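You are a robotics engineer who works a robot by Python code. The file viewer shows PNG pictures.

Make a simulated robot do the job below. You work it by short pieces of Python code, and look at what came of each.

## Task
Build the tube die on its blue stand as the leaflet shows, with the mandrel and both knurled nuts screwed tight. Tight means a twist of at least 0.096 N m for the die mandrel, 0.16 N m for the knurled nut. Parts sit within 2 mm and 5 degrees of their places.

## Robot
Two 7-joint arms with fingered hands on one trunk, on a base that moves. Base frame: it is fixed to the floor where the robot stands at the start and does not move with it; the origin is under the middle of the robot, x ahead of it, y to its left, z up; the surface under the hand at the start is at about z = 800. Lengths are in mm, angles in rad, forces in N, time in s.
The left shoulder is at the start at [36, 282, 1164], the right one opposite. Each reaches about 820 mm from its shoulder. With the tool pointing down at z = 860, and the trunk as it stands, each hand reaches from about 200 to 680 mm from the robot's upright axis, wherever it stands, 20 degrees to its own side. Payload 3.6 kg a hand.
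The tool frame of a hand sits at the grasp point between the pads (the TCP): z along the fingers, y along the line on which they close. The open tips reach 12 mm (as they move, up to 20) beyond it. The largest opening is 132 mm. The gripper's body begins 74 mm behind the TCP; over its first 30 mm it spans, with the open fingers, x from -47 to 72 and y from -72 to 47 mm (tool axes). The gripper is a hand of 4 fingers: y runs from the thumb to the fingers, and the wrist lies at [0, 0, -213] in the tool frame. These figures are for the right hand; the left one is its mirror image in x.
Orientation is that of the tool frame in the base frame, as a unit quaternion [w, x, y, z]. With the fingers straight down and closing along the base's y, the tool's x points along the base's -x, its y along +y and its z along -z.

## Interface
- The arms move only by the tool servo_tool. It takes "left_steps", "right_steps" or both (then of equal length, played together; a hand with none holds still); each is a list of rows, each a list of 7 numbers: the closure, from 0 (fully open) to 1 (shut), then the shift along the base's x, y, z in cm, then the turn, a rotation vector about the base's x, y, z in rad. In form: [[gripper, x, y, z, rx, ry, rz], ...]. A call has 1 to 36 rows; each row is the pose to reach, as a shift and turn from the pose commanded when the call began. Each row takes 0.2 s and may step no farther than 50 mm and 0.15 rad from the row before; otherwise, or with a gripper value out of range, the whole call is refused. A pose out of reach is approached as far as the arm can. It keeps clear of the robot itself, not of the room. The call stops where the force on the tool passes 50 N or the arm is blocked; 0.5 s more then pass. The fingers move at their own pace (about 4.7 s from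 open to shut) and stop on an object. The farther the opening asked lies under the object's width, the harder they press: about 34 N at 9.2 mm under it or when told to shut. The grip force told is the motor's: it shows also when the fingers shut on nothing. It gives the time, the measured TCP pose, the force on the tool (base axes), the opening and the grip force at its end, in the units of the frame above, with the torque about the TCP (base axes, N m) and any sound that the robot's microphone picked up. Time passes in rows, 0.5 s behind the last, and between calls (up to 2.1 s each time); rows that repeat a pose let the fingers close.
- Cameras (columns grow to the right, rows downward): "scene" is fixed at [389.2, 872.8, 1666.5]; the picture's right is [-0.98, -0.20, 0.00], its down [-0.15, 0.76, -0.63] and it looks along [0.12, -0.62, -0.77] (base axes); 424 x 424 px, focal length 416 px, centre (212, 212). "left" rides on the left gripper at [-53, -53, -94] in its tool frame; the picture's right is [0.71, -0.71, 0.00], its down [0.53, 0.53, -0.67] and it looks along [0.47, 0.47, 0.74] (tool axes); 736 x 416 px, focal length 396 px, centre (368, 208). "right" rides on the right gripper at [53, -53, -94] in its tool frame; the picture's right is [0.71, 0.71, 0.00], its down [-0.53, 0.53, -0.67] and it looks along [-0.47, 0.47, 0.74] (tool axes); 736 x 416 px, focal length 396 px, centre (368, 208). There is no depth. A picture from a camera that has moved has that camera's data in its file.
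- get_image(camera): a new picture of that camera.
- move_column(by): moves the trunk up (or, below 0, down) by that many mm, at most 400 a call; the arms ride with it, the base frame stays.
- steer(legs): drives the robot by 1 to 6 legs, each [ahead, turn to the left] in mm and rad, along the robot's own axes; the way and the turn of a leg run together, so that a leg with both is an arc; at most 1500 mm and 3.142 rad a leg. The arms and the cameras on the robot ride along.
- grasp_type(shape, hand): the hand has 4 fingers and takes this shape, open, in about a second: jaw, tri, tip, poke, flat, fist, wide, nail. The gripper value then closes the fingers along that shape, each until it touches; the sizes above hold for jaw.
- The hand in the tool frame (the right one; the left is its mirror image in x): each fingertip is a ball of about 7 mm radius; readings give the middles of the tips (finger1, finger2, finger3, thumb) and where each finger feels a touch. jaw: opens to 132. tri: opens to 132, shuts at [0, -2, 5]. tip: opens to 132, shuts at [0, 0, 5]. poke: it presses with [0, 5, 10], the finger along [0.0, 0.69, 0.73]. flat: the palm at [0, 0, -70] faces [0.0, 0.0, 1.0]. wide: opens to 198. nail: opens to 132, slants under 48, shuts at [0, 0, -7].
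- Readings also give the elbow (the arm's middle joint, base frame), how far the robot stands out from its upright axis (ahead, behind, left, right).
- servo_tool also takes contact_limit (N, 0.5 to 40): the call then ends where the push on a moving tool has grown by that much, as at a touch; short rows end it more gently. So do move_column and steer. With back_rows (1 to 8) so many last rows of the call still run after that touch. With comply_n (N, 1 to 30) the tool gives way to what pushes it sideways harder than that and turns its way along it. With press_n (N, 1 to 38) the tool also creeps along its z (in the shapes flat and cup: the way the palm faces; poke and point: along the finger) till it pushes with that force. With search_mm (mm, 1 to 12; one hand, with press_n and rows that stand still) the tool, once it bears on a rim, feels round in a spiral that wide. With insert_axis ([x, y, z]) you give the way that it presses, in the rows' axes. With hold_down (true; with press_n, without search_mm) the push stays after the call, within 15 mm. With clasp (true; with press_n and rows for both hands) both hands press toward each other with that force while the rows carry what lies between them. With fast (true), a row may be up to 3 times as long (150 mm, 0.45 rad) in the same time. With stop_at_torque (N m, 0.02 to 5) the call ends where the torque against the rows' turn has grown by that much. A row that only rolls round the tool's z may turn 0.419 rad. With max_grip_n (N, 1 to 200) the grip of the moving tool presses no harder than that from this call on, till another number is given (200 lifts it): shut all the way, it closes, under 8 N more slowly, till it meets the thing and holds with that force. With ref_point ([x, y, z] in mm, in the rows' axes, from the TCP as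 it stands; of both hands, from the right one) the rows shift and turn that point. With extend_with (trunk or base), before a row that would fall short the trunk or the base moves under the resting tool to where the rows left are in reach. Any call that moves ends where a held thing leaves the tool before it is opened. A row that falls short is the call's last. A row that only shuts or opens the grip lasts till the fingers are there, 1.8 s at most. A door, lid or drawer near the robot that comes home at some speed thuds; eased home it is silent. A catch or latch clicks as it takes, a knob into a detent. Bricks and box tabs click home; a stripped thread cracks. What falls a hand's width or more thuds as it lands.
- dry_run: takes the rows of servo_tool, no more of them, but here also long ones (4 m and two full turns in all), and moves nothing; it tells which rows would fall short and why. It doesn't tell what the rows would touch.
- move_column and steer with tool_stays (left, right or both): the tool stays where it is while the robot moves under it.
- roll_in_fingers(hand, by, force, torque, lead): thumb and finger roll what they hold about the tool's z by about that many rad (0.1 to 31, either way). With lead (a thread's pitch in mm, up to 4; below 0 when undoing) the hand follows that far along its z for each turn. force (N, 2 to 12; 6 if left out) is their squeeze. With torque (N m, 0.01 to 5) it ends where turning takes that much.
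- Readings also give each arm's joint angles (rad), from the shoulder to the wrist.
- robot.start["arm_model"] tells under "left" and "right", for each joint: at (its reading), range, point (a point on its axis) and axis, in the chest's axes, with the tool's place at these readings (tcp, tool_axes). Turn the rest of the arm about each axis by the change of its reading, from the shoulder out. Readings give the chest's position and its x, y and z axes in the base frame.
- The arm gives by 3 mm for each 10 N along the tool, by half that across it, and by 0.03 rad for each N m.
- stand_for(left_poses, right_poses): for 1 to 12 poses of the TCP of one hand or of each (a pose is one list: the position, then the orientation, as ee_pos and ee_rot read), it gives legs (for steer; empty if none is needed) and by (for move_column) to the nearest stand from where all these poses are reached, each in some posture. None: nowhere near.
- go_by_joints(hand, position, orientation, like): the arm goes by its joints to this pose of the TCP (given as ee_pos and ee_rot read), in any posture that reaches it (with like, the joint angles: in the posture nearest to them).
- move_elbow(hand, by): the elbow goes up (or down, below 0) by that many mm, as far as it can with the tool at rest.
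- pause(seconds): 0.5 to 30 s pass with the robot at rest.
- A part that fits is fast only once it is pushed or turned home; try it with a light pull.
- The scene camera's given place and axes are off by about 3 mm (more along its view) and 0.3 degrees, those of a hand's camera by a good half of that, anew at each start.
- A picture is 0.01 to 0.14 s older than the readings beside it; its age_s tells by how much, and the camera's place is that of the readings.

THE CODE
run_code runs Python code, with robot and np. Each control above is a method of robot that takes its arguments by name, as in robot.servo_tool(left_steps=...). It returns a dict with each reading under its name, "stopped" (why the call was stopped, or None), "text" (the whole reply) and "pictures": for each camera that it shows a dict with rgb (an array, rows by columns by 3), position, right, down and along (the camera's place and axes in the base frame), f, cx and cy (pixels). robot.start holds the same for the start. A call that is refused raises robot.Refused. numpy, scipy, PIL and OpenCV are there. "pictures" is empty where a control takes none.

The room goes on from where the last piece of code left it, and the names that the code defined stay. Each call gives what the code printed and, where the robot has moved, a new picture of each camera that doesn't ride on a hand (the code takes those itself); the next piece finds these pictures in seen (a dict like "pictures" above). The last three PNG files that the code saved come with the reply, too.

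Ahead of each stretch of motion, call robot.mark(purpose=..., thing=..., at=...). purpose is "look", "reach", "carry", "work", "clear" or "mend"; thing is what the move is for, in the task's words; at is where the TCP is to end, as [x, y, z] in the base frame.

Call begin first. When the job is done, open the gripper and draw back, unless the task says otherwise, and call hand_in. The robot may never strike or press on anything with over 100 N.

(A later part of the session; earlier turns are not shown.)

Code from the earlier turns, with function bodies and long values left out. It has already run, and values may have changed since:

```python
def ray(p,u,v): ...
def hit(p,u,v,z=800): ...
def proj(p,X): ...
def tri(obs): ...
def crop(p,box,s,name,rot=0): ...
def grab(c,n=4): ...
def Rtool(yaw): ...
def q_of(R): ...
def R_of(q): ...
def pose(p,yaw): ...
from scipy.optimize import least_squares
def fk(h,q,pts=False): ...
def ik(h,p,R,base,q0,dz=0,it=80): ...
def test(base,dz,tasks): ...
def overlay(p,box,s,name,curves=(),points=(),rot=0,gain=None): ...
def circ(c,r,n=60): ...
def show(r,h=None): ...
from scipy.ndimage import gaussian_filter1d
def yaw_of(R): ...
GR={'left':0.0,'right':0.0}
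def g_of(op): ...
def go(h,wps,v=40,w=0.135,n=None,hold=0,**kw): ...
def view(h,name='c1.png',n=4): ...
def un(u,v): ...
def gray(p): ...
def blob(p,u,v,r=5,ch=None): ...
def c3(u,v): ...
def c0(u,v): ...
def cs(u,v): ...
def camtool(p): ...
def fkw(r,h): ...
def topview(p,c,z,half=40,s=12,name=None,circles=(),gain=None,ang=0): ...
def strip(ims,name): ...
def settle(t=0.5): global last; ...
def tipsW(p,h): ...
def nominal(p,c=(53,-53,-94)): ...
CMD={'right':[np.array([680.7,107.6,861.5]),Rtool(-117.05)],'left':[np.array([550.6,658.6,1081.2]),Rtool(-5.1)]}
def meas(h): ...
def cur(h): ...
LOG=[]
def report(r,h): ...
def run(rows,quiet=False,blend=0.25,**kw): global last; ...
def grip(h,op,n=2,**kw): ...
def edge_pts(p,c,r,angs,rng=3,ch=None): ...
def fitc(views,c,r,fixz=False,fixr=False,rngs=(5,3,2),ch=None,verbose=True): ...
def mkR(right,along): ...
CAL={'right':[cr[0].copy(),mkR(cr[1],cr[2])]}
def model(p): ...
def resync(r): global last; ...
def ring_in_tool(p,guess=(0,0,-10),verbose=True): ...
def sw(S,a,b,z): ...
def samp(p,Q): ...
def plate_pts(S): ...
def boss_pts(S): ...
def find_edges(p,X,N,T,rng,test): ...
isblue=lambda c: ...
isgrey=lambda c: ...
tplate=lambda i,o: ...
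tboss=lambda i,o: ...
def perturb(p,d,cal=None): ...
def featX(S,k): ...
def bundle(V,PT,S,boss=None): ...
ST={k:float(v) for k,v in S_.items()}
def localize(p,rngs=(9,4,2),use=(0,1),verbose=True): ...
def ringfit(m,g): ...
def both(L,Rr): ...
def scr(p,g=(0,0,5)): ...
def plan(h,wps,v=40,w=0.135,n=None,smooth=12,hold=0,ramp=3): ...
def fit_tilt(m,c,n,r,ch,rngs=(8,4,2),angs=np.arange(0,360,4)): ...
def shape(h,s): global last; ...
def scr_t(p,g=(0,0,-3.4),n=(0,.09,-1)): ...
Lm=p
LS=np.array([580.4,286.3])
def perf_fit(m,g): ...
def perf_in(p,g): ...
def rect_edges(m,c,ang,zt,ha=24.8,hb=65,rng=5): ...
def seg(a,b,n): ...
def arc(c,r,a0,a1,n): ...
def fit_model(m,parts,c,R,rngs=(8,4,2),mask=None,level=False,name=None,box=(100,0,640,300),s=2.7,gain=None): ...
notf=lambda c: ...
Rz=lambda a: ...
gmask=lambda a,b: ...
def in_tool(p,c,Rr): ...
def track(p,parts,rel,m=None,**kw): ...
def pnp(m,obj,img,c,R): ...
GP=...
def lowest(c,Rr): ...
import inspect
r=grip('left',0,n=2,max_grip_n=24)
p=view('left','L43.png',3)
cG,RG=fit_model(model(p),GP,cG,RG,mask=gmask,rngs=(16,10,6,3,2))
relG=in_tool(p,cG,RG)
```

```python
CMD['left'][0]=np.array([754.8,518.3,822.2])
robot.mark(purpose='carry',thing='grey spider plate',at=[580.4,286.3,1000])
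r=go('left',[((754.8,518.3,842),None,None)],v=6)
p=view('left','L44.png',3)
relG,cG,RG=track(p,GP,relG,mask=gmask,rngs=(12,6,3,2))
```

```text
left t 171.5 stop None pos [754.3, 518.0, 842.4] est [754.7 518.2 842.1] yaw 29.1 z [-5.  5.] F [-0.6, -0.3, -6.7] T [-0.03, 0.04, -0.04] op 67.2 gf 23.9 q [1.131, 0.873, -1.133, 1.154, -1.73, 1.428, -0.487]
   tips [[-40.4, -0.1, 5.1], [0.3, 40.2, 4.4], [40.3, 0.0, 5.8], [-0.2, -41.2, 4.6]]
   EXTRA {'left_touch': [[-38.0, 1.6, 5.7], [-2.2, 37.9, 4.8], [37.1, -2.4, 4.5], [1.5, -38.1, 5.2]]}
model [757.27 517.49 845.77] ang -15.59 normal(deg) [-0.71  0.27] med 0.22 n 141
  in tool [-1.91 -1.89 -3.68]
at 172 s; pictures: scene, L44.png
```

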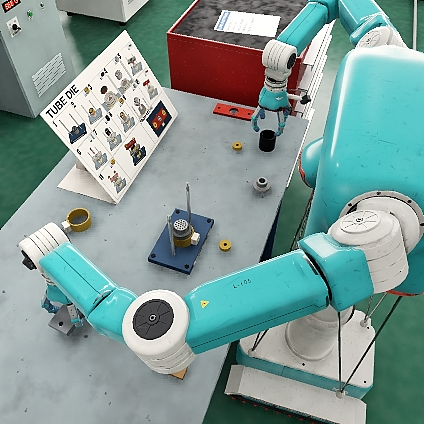

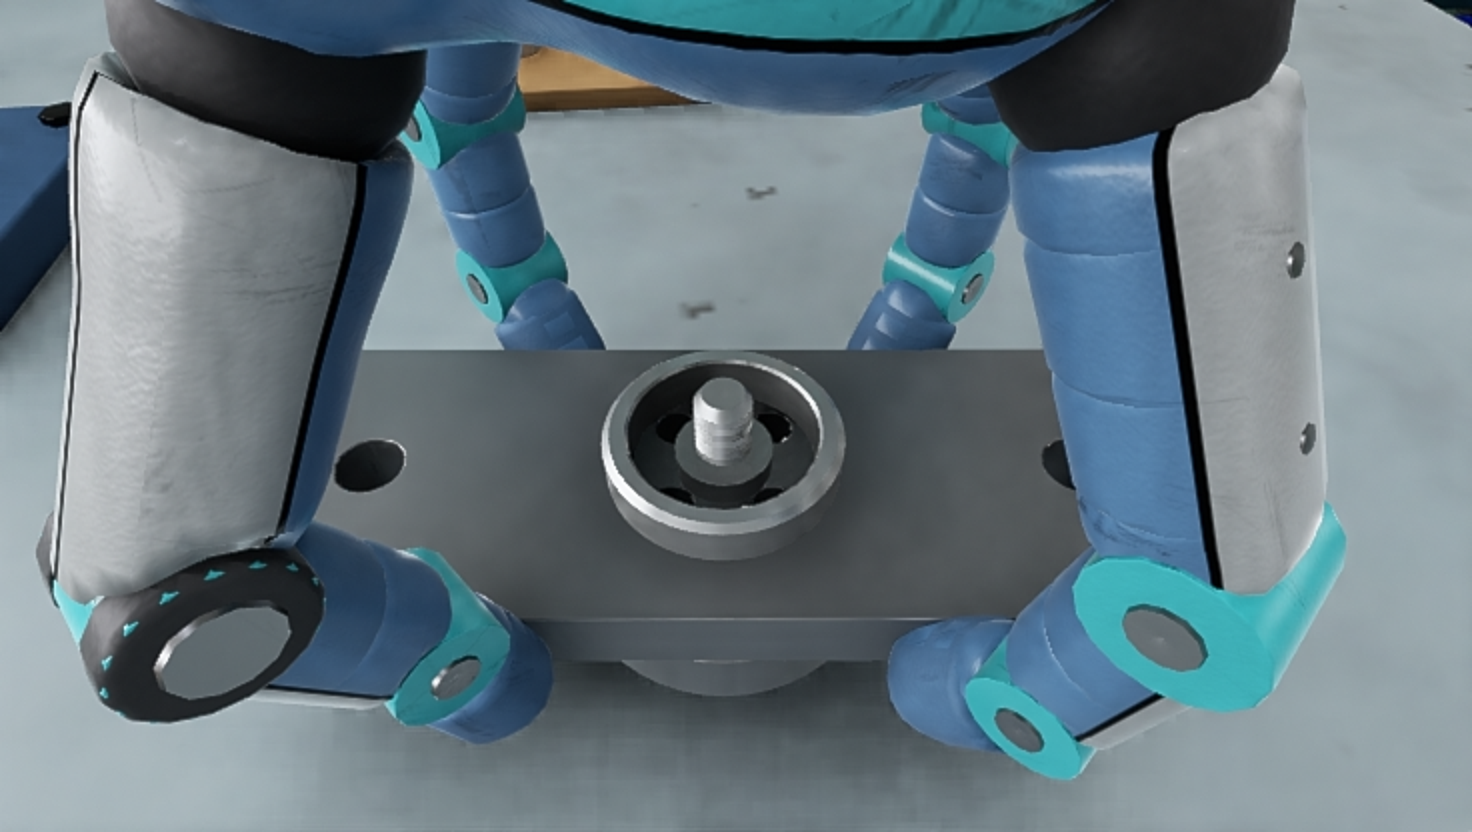

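```python
aa=np.array([np.cos(np.radians(-9.4)),np.sin(np.radians(-9.4)),0]);bb=np.array([-aa[1],aa[0],0])
m=model(p);e,R=p['ee']
a1=Rz(-15.6).apply([1,0,0]);b1=Rz(-15.6).apply([0,1,0])
pts=[]
for d,dz in ((45,-18),(60,-18),(75,-18)):
    for s in (-1,1): pts.append(cG*[1,1,0]+[0,0,e[2]+dz]-d*a1+s*52.1*b1)
overlay(m,(0,0,736,416),2,'o.png',points=pts,rot=180)
print(LS,ST)
rows=plan('left',[((745,505,900),None,None),((670,330,975),35,None),(np.r_[LS[:2],984]+55*aa,35.4,None)],v=22,w=.08)
print(len(rows));print(robot.dry_run(left_steps=rows)['text'])
```

```text
[580.4 286.3] {'x': 576.92805317175, 'y': 285.1884765275727, 'ang': -9.397871361637986, 'zp': 815.3444284200581, 'ha': 55.02834562520584, 'hb': 84.9904663049454, 'ba': 44.14389493429227, 'bb': 74.25587147131893, 'zb': 817.5674243702468, 'rb': 25.16952934572822, 'zt': 855.5, 'zh': 847.9855695198997, 'rod': 52.10472415397954, 'zr': 965.6074199755659}
18
every row is in reach
left fingertips at the last pose, as now bent (base frame): [[668.0, 300.0, 978.0], [612.0, 310.0, 978.0], [602.0, 254.0, 978.0], [659.0, 244.0, 978.0]]
at 172 s; pictures: scene, o.png
```

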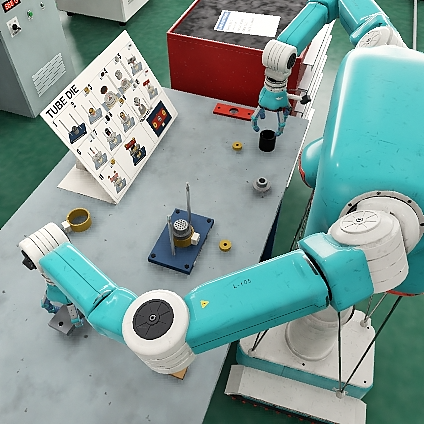

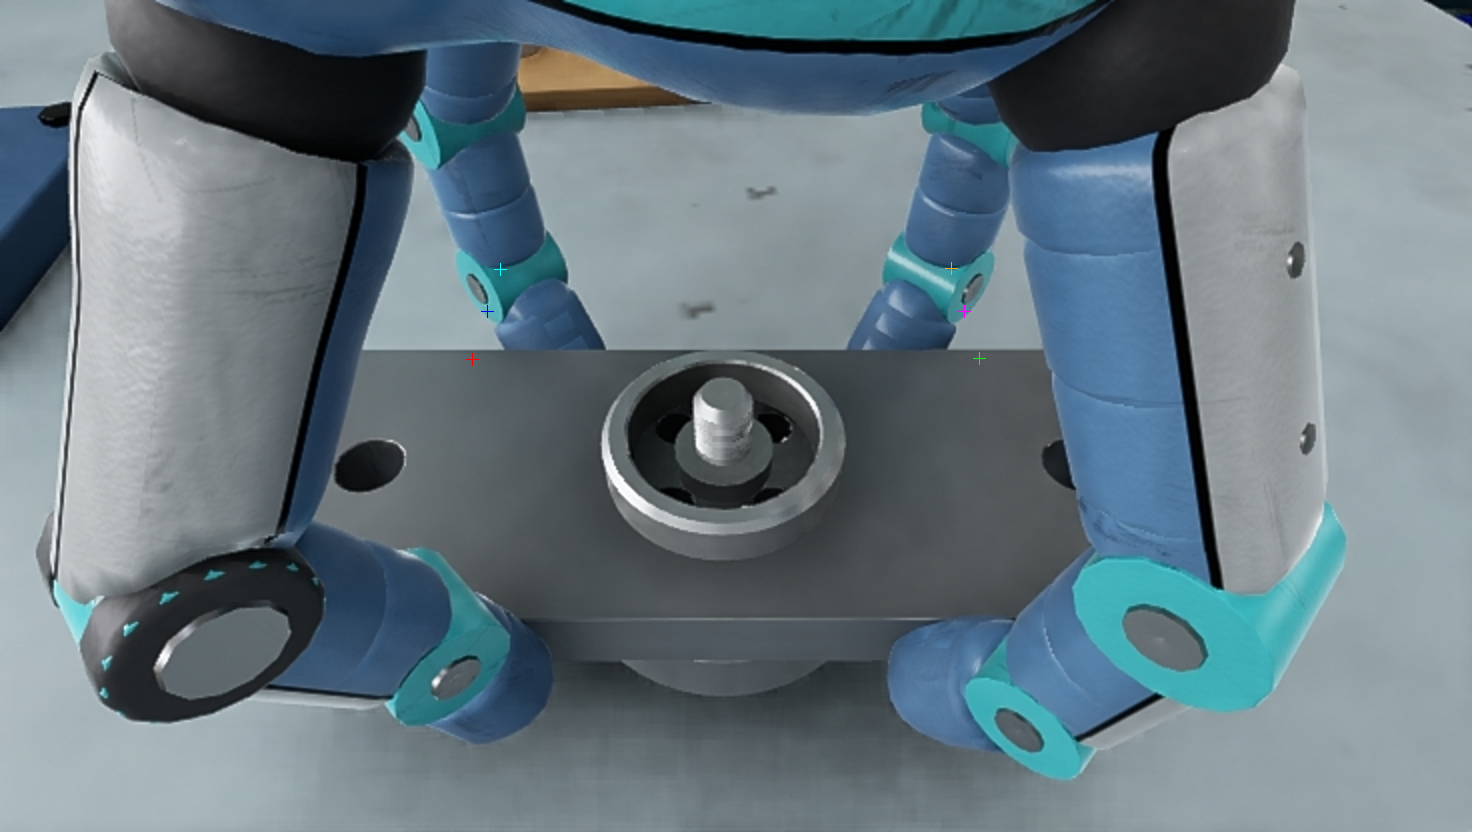

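```python
r=go('left',[((742,495,900),None,None),((665,320,985),35.4,None),(np.r_[LS[:2],990]+25*aa,35.4,None),(np.r_[LS[:2],983],35.4,None)],v=[20,22,20,12],w=.08)
p=view('left','L45.png',4)
ml,off=localize(p,use=(0,),rngs=(12,6,3,2))
relG,cG,RG=track(p,GP,relG,mask=gmask,rngs=(12,6,3,2))
cS,RS=fit_model(ml,GP,cG+off[:3],RG,mask=gmask,rngs=(12,6,3,2))
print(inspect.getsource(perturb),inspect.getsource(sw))
```

```text
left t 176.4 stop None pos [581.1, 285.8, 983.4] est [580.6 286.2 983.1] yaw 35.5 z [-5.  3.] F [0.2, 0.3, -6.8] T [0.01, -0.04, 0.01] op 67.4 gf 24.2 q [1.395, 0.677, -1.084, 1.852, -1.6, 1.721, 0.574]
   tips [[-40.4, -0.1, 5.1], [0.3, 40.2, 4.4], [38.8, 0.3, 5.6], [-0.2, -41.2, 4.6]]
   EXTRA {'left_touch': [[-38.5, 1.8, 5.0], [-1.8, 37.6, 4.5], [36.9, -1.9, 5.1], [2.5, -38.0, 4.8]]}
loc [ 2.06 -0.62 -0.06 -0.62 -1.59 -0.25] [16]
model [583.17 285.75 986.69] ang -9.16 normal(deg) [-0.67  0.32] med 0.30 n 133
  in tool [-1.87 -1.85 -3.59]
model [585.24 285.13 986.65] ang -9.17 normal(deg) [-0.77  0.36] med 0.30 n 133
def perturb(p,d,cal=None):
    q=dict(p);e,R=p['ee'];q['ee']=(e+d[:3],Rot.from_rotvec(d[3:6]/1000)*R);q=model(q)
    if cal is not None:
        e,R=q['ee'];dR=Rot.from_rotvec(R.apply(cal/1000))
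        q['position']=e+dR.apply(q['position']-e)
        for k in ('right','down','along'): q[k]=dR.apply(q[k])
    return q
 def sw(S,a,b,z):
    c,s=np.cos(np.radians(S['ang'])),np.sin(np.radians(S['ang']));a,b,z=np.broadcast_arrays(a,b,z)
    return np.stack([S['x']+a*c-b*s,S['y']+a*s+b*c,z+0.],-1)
at 176 s; pictures: scene, L45.png
```

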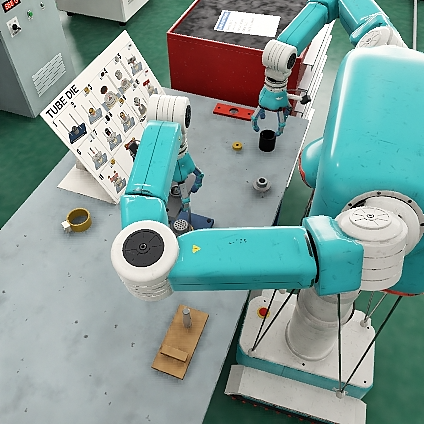

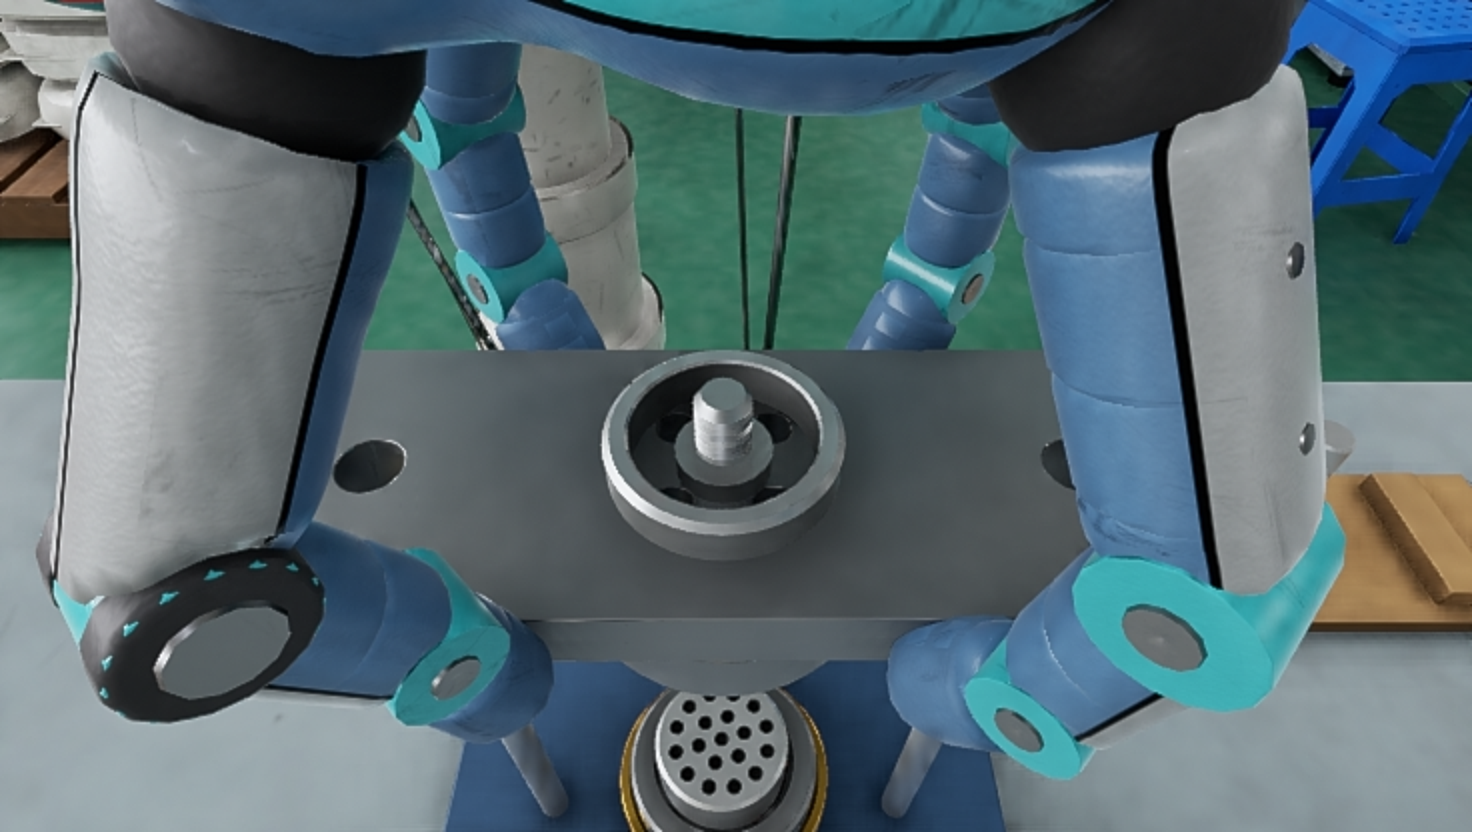

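```python
m=model(p);L45=p
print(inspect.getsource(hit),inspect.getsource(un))
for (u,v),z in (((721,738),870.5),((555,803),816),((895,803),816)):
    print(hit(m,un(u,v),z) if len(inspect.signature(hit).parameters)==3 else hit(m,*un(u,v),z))
crop(p,(230,0,520,100),5,'a.png',180)
print(CAL['left'], p['position'],m['position'],p['along'],m['along'])
```

```text
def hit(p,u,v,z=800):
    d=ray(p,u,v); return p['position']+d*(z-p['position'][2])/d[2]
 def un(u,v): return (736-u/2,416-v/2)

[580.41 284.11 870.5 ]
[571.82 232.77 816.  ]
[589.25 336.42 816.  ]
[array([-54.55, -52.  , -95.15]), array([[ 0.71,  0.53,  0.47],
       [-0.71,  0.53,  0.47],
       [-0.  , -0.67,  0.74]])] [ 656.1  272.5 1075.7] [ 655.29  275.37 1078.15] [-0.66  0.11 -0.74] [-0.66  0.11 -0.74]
at 176 s; pictures: a.png
```

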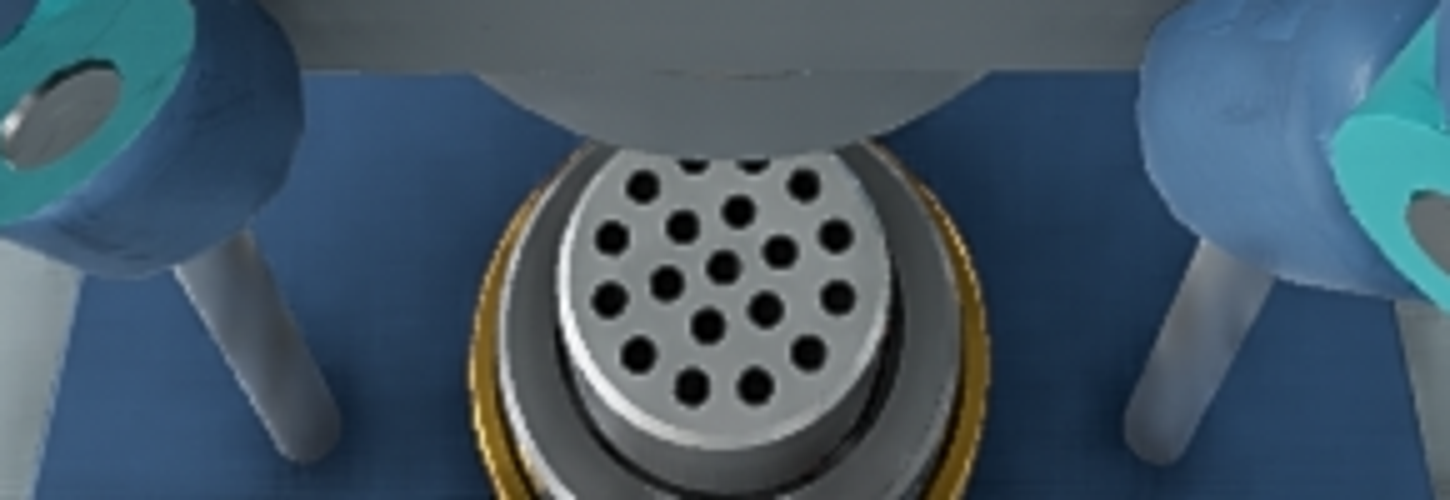

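```python
def rod_edges(m,base,zs,r=4,rng=4,tilt=(0,0)):
    out=[]
    for sgn in (-1,1):
        X=np.c_[base[0]+tilt[0]*(zs-816),base[1]+tilt[1]*(zs-816),zs]
        d=X[0,:2]-m['position'][:2];d/=np.linalg.norm(d);n=np.r_[-d[1],d[0],0]*sgn
        X=X+r*n;uv=proj(m,X);tg=proj(m,X+[0,0,.01])-uv;nn=np.c_[tg[:,1],-tg[:,0]];nn/=np.linalg.norm(nn,axis=1)[:,None]
        ss=np.arange(-rng-1.5,rng+1.51,.1);Q=uv[:,None]+ss[None,:,None]*nn[:,None]
        S=samp(m,Q);S=S[...,0]
        G=np.abs(gaussian_filter1d(S,6,axis=1,order=1,mode='nearest')[:,15:-15]);Q=Q[:,15:-15]
        i=G.argmax(1);q=Q[np.arange(len(i)),i];ok=(i>1)&(i<G.shape[1]-2)
        out.append((q[ok],zs[ok],sgn))
    return out
def raydist(m,q,base,tilt):
    D=np.array([ray(m,*x) for x in q]);ax=np.r_[tilt,1.];N=np.cross(ax,D);N/=np.linalg.norm(N,axis=1)[:,None]
    return N@(m['position']-np.r_[base[:2],816])
E=[]
for s in (-1,1):
    base=np.r_[580.5,284.6,0]+s*52.3*bb
    e=rod_edges(m,base,np.arange(818,868,1.));E.append(e)
    for q,z,sg in e: print(s,sg,raydist(m,q,base,(0,0))[::4].round(2))
def res(x,w):
    b_=np.r_[-np.sin(np.radians(-9.4)),np.cos(np.radians(-9.4))]
    return np.concatenate([raydist(m,q,x[:2]+s*52.1*b_,x[2:4]/1000)-sg*x[4] for s,e in zip((-1,1),E) for q,z,sg in e]+[x[2:4]*w])
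for w in (10,.1,.001):
    s_=least_squares(res,[580.5,284.6,0,0,4],args=(w,),loss='soft_l1',f_scale=.15);x=s_.x
    print(w,x.round(2),'at top',(x[:2]+x[2:4]*.16).round(2),np.median(np.abs(s_.fun)).round(3))
print('holes mid',cG-12*RG.as_matrix()[:,2])
```

```text
-1 -1 [-3.94 -3.94 -4.   -4.05 -4.   -4.1  -4.16 -4.15 -4.2  -4.35 -2.84 -3.3  -4.78]
-1 1 [4.33 4.16 4.16 4.21 4.31 4.15 4.2  4.1  4.1  4.09 4.04 4.09 4.04]
1 -1 [-4.28 -4.27 -4.22 -4.16 -4.21 -4.36 -4.36 -4.25 -4.2  -4.25 -4.24 -4.24 -4.28]
1 1 [3.82 3.82 3.83 3.72 3.78 3.78 3.83 3.84 3.84 3.84 3.89 3.95 3.85]
10 [581.01 284.62  -0.     0.     4.05] at top [581.01 284.62] 0.058
0.1 [581.03 284.6   -0.74   0.85   4.05] at top [580.91 284.73] 0.059
0.001 [581.05 284.58  -1.61   1.47   4.06] at top [580.79 284.82] 0.055
holes mid [583.31 285.68 974.69]
at 176 s; pictures: none, as the robot has not moved
```

```python
robot.mark(purpose='carry',thing='grey spider plate',at=[578.3,285.3,877])
e=cur('left')[0];tg=e+[-2.3,-.9,0]
yw=yaw_of(cur('left')[1])-0.2
r=go('left',[(np.r_[tg[:2],979],yw,None),(np.r_[tg[:2],955],yw,None)],v=[2,4],contact_limit=5)
p=view('left','L46.png',3)
relG,cG,RG=track(p,GP,relG,mask=gmask,rngs=(12,6,3,2))
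```

```text
left t 179.3 stop None pos [578.6, 284.5, 954.4] est [578.4 285.1 954.8] yaw 35.5 z [-5.  3.] F [0.2, -0.9, -7.0] T [0.01, 0.01, -0.01] op 67.4 gf 24.1 q [1.351, 0.665, -1.121, 1.861, -1.655, 1.681, 0.576]
   tips [[-40.4, -0.1, 5.1], [0.3, 40.2, 4.4], [39.3, 0.4, 4.5], [-0.2, -41.2, 4.6]]
   EXTRA {'left_touch': [[-38.6, 1.6, 4.8], [-1.2, 37.6, 5.4], [37.6, -2.1, 5.4], [1.5, -38.0, 4.6]]}
model [581.28 284.7  958.83] ang -10.35 normal(deg) [-1.11 -0.56] med 0.35 n 135
  in tool [-2.16 -2.   -3.98]
at 179 s; pictures: scene, L46.png
```

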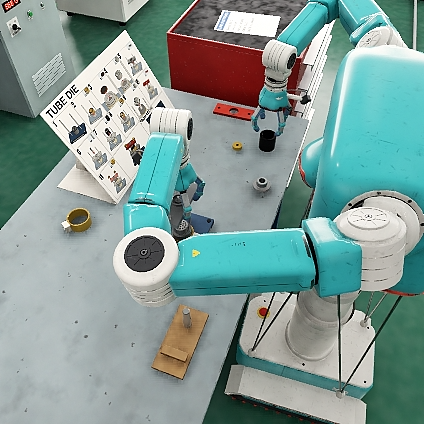

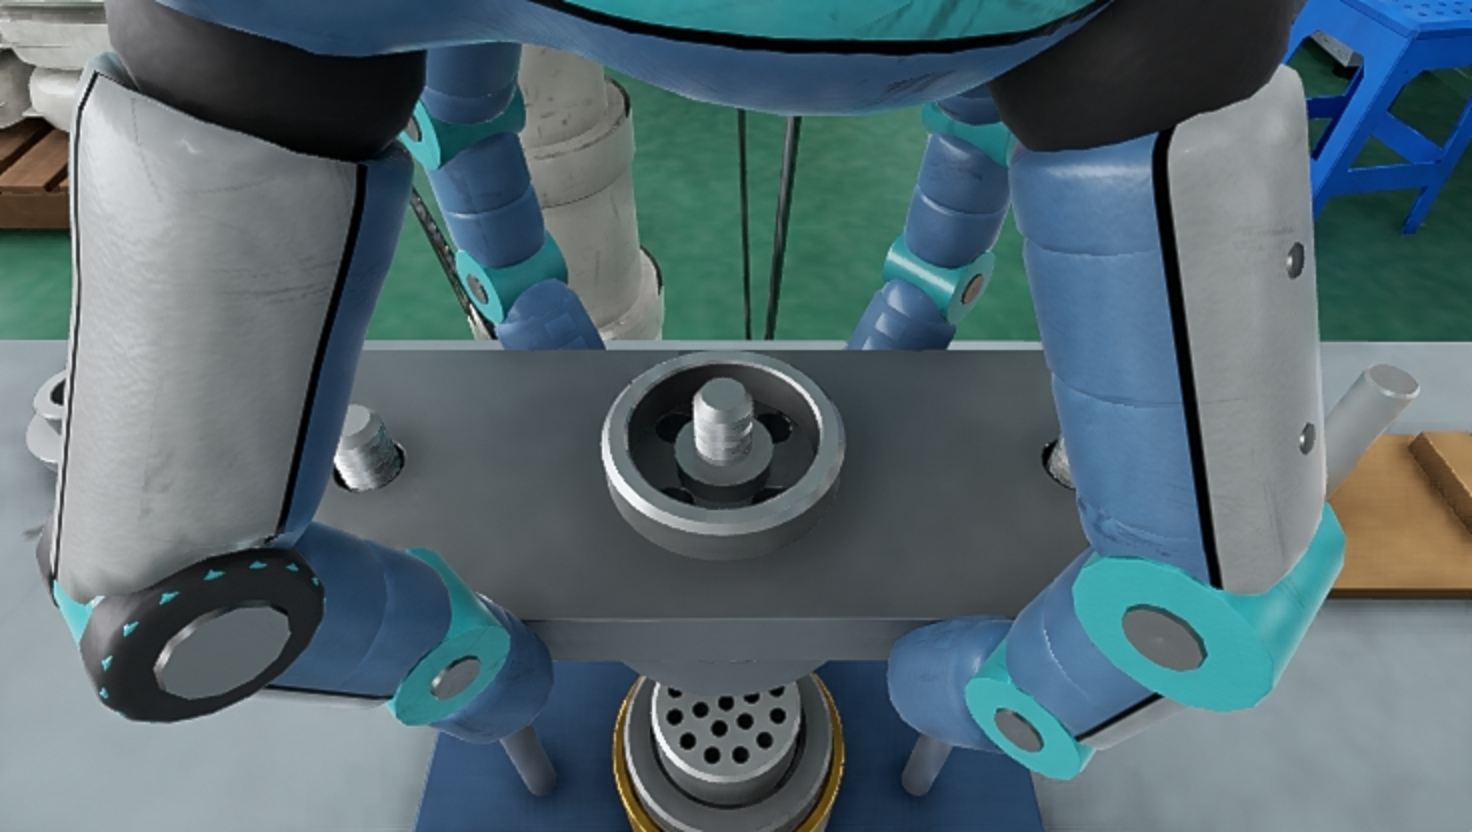

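```python
e=cur('left')[0]
r=go('left',[(np.r_[e[:2],895],None,None),(np.r_[e[:2],872],None,None)],v=[8,3],contact_limit=8)
p=view('left','L47.png',3)
relG,cG,RG=track(p,GP,relG,mask=gmask,rngs=(5,3,2))
```

```text
left t 183.9 stop stopped in row 18 (left hand): the force on the tool changed by as much as was asked; the commanded pose now lies on the row's line, as far along as the tool got pos [579.1, 285.4, 879.4] est [578.5 285.2 879.4] yaw 35.5 z [-3.  3.] F [0.0, -0.4, -4.5] T [0.0, -0.01, 0.02] op 67.4 gf 23.9 q [1.241, 0.627, -1.22, 1.819, -1.799, 1.574, 0.546]
   tips [[-40.4, -0.1, 5.1], [0.3, 40.2, 4.4], [38.9, -0.4, 5.3], [-0.2, -41.2, 4.6]]
   EXTRA {'left_touch': [[-37.6, 2.5, 5.4], [-1.9, 37.8, 5.7], [37.0, -2.1, 5.3], [2.0, -37.9, 5.3]], 'stopped in row 18 (left hand)': "the force on the tool changed by as much as was asked; the commanded pose now lies on the row's line, as far along as the tool got"}
model [581.17 284.76 883.16] ang -9.41 normal(deg) [-0.61  0.07] med 0.27 n 133
  in tool [-1.91 -1.84 -3.77]
at 184 s; pictures: scene, L47.png
```

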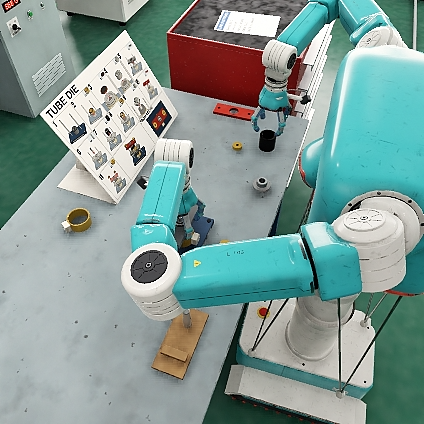

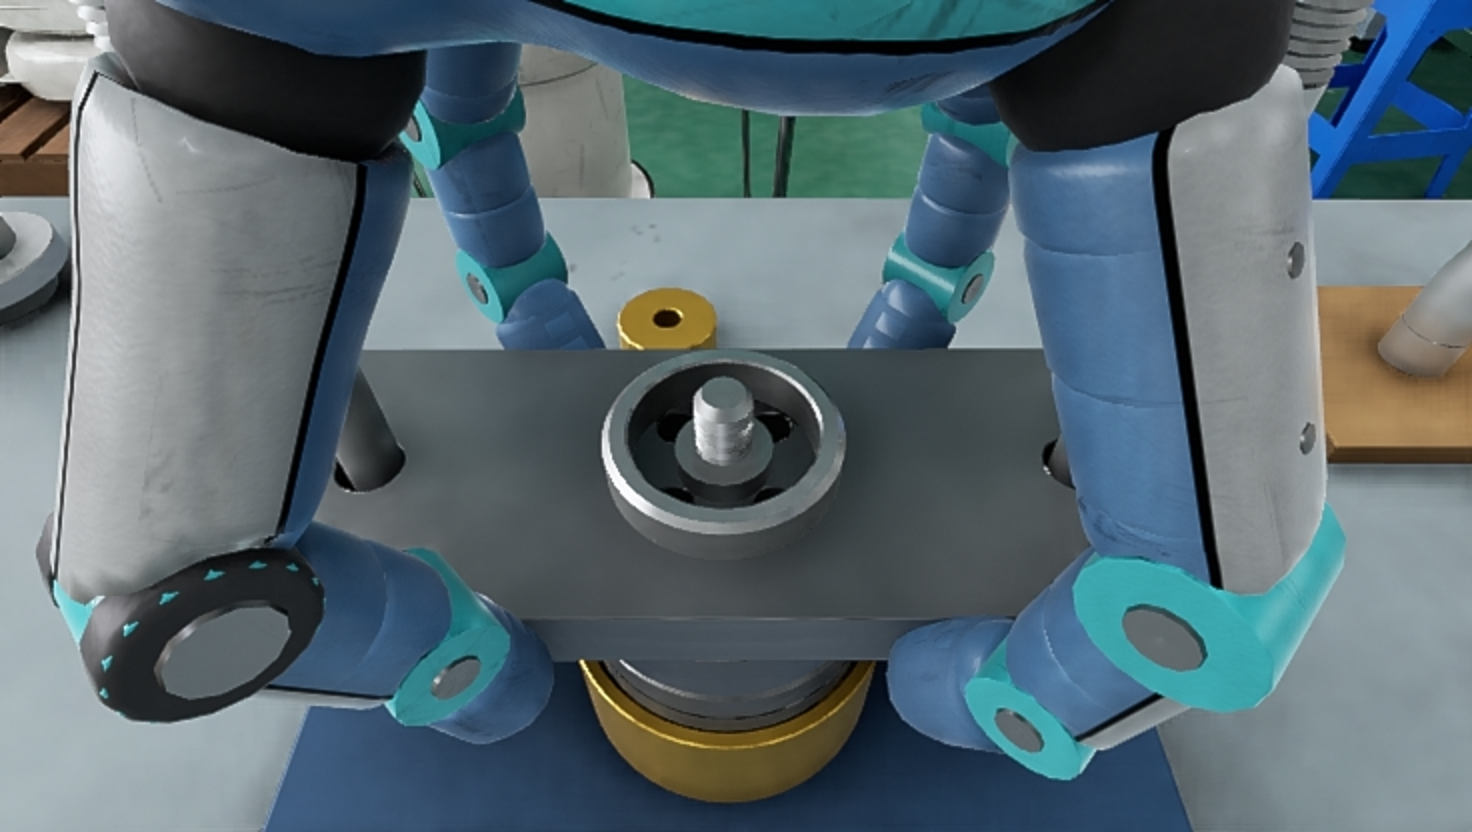

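```python
L47=p;m=model(p)
c0=np.array([581.1,284.7])
overlay(m,(280,0,460,110),8,'a.png',[circ(np.r_[c0,z],25)[::3] for z in (856.3+.8,883.16-24)],rot=180,gain=.7)
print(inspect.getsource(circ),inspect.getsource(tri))
crop(Lm,(0,0,736,416),2,'b.png',180)
crop(p,(0,180,120,330),6,'c.png',180)
print(Lm['ee'][0],yaw_of(Lm['ee'][1]))
```

```text
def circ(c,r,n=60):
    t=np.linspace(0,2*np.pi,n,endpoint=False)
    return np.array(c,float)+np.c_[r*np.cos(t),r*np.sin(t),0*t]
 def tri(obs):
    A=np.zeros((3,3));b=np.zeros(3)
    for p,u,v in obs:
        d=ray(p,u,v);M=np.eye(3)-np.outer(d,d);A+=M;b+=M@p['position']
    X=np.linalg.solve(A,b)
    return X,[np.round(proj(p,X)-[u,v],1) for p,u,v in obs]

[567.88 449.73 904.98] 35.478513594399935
at 184 s; pictures: a.png, b.png, c.png
```

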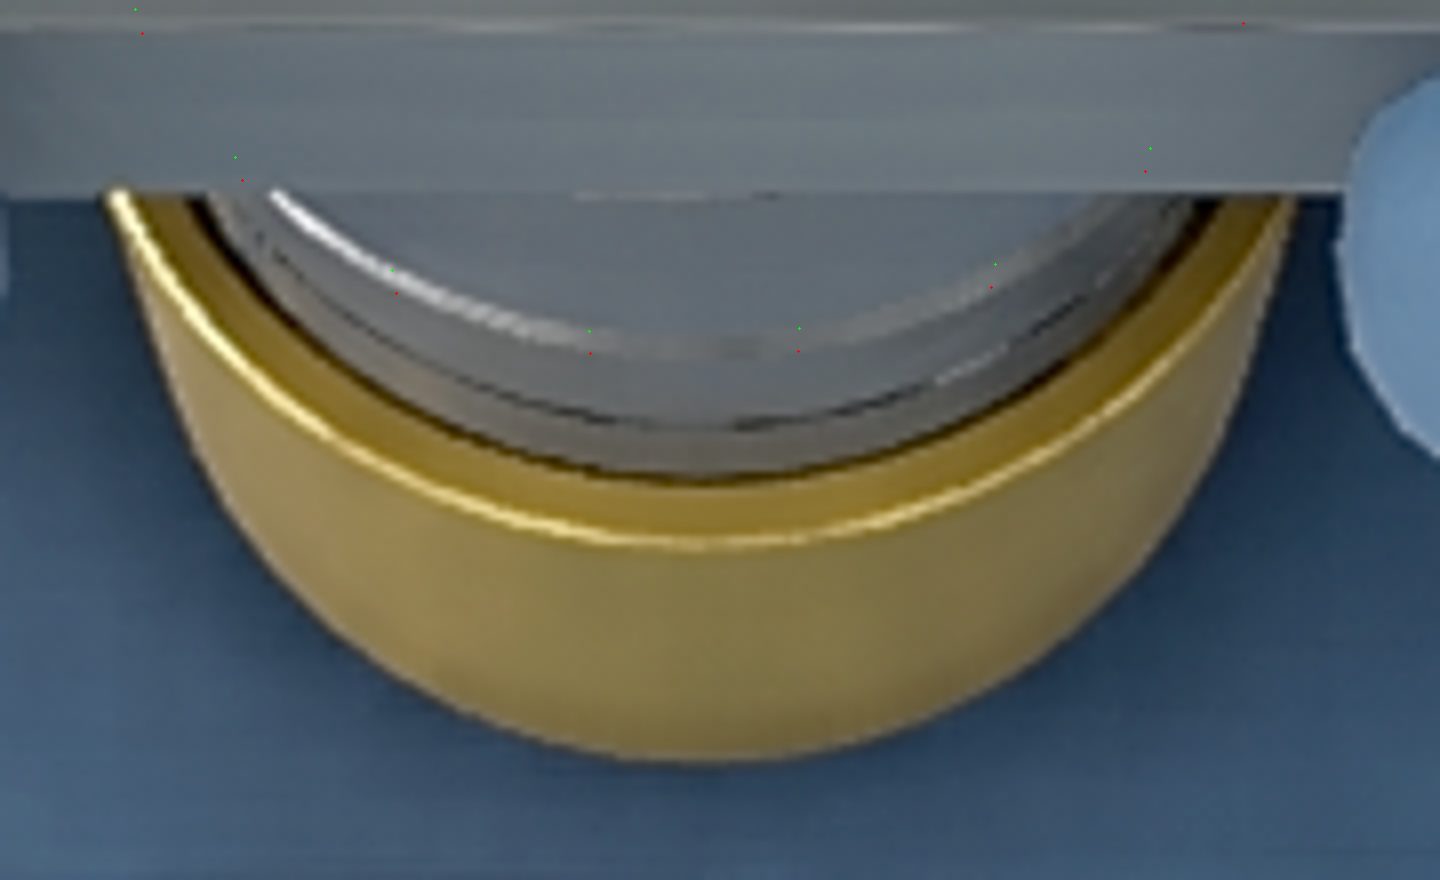

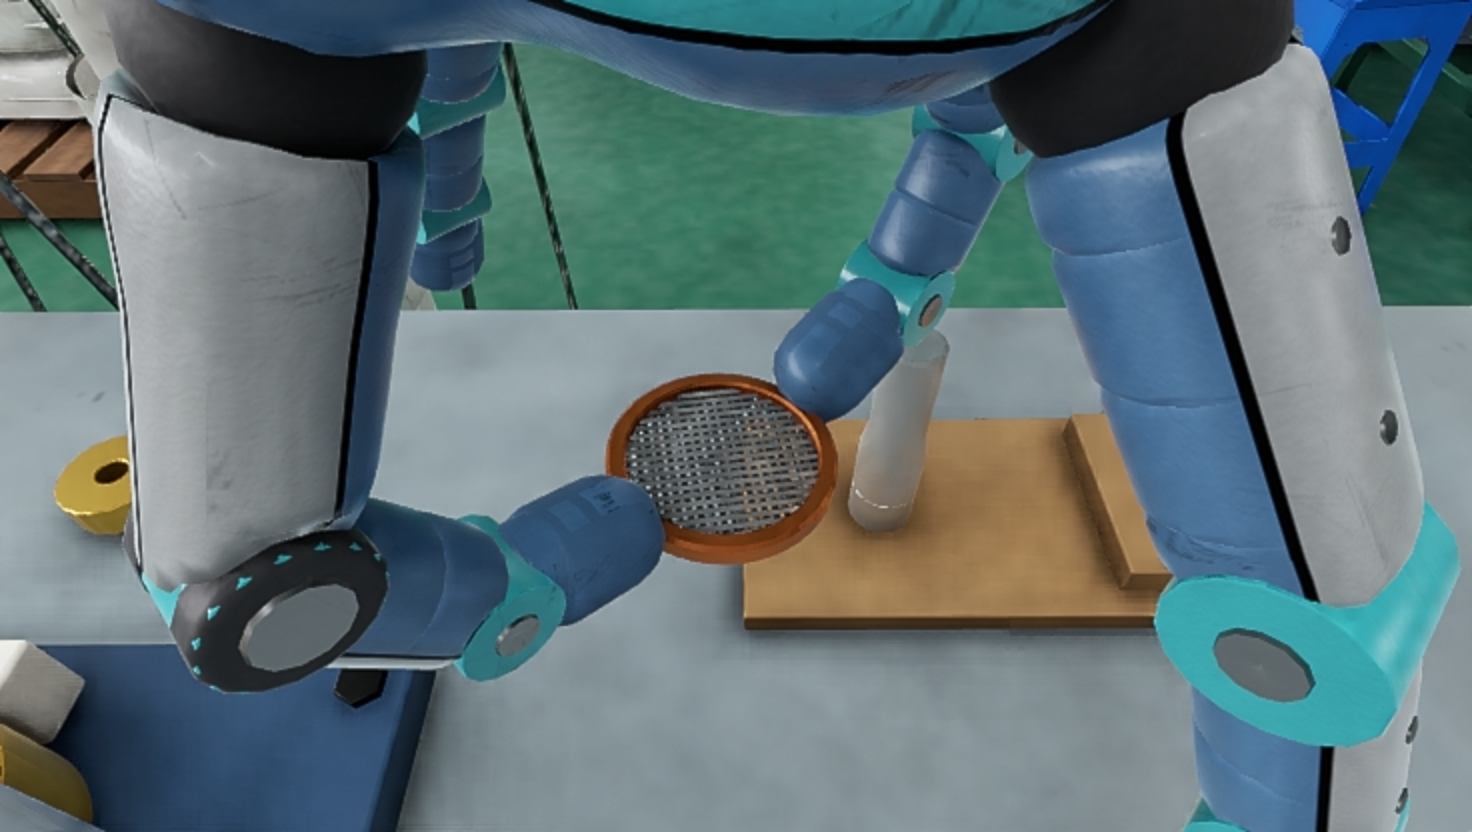

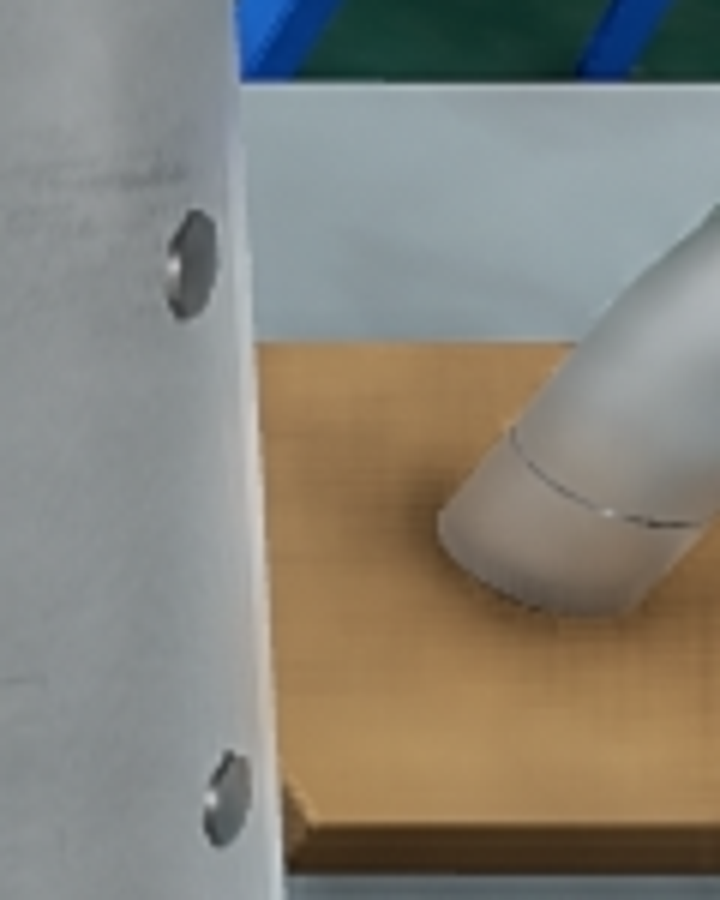

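```python
mm=model(Lm)
print(hit(mm,*un(925,347),871),hit(mm,*un(880,506),807),hit(model(L47),*un(1414,353),807))
crop(seen['scene'],(150,290,230,370),10,'a.png')
print(robot.start['arm_model']['left'])
MP=np.array([513,504.])
e=cur('left')[0]
rows=plan('left',[(np.r_[e[:2],990],None,None),(np.r_[560,400,990],90,None),(np.r_[MP,900],155,50)],v=36,w=.14)
print(len(rows),robot.dry_run(left_steps=rows)['text'])
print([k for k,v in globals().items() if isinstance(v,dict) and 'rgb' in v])
```

```text
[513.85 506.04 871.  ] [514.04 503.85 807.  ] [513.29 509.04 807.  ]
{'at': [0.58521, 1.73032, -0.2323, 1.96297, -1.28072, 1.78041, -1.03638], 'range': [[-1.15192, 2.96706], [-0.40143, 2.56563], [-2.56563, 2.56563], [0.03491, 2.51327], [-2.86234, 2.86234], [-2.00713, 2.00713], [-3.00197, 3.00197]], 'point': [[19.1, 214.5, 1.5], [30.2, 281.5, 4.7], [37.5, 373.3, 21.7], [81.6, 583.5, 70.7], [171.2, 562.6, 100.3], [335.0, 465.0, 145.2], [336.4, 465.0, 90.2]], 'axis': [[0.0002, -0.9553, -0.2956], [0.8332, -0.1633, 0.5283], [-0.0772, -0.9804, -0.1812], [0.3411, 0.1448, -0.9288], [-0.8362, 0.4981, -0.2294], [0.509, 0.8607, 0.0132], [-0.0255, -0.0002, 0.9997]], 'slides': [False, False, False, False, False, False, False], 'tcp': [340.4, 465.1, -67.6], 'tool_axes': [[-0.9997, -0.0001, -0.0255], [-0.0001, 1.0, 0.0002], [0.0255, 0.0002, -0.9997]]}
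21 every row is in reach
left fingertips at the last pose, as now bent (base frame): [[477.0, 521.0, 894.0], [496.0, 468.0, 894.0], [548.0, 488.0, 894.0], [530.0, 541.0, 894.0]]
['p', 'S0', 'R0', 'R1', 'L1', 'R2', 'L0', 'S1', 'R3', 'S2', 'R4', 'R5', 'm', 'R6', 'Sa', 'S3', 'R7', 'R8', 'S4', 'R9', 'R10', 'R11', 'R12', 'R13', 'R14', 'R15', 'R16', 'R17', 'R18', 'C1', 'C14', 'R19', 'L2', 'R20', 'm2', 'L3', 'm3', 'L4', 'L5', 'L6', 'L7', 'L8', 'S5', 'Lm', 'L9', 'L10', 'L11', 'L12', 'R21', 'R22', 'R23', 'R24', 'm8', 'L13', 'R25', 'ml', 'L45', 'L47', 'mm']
at 184 s; pictures: scene, a.png
```

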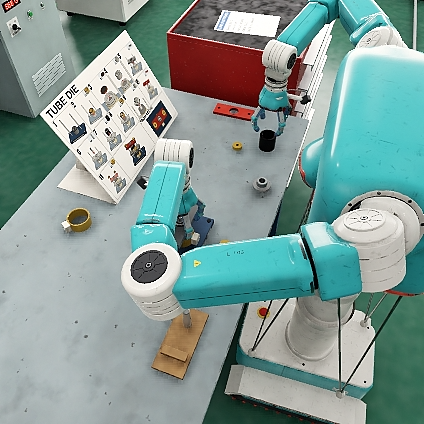

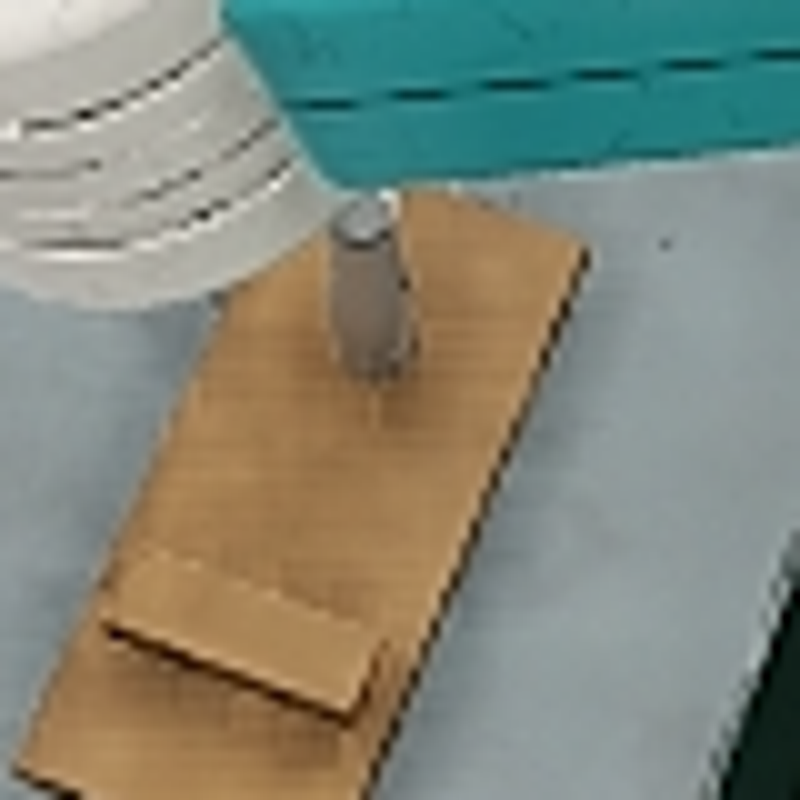

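```python
e=cur('left')[0];LS2=e[:2].copy()
robot.mark(purpose='clear',thing='grey spider plate',at=[e[0],e[1],990])
r=run({'left':[[1,0,0,-.1,0,0,0],[g_of(84),0,0,-.1,0,0,0],[g_of(84),0,0,-.1,0,0,0]]},blend=0)
print(r.get('left_touch'))
p=view('left','L48.png',3);L48=p
cG,RG=fit_model(model(p),GP,cG,RG,mask=gmask,rngs=(8,4,2))
if r.get('left_touch') is None:
    MP=np.array([512,505.])
    robot.mark(purpose='reach',thing='die mandrel',at=[512,505,869])
    r=go('left',[(np.r_[e[:2],905],None,None),(np.r_[e[:2],997],None,None),(np.r_[555,400,990],80,60),(np.r_[MP,925],150,44),(np.r_[MP,895],155,44)],v=[25,36,40,40,25],w=.145)
    p=view('left','L49.png',3);L49=p
```

```text
left t 186.1 stop None pos [578.9, 285.2, 877.7] est [578.5 285.2 878.4] yaw 35.2 z [-2. -1.] F [-0.3, -0.4, -0.4] T [-0.01, -0.01, 0.01] op 83.8 gf 0.1 q [1.237, 0.628, -1.222, 1.82, -1.801, 1.571, 0.536]
   tips [[-48.8, 0.2, 5.2], [-0.1, 49.2, 5.3], [48.9, 0.0, 4.4], [-0.4, -48.8, 4.9]]
   EXTRA {'left_mean force': [-0.07, -0.18, 0.19], 'right_mean force': [0.02, -0.39, 0.14]}
None
model [581.39 284.32 883.29] ang -9.16 normal(deg) [-0.63 -0.17] med 0.26 n 141
left t 190.8 stop None pos [512.7, 503.4, 894.3] est [512.2 504.6 894.8] yaw 154.8 z [-1.  4.] F [0.5, -0.5, -0.3] T [0.0, 0.0, 0.0] op 43.9 gf 0.0 q [0.876, 1.372, -0.998, 2.339, -1.742, 1.463, 2.381]
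   tips [[-29.0, -0.3, 4.2], [-0.4, 29.6, 6.5], [29.2, 0.0, 5.3], [-0.6, -29.3, 5.2]]
at 191 s; pictures: scene, L48.png, L49.png
```

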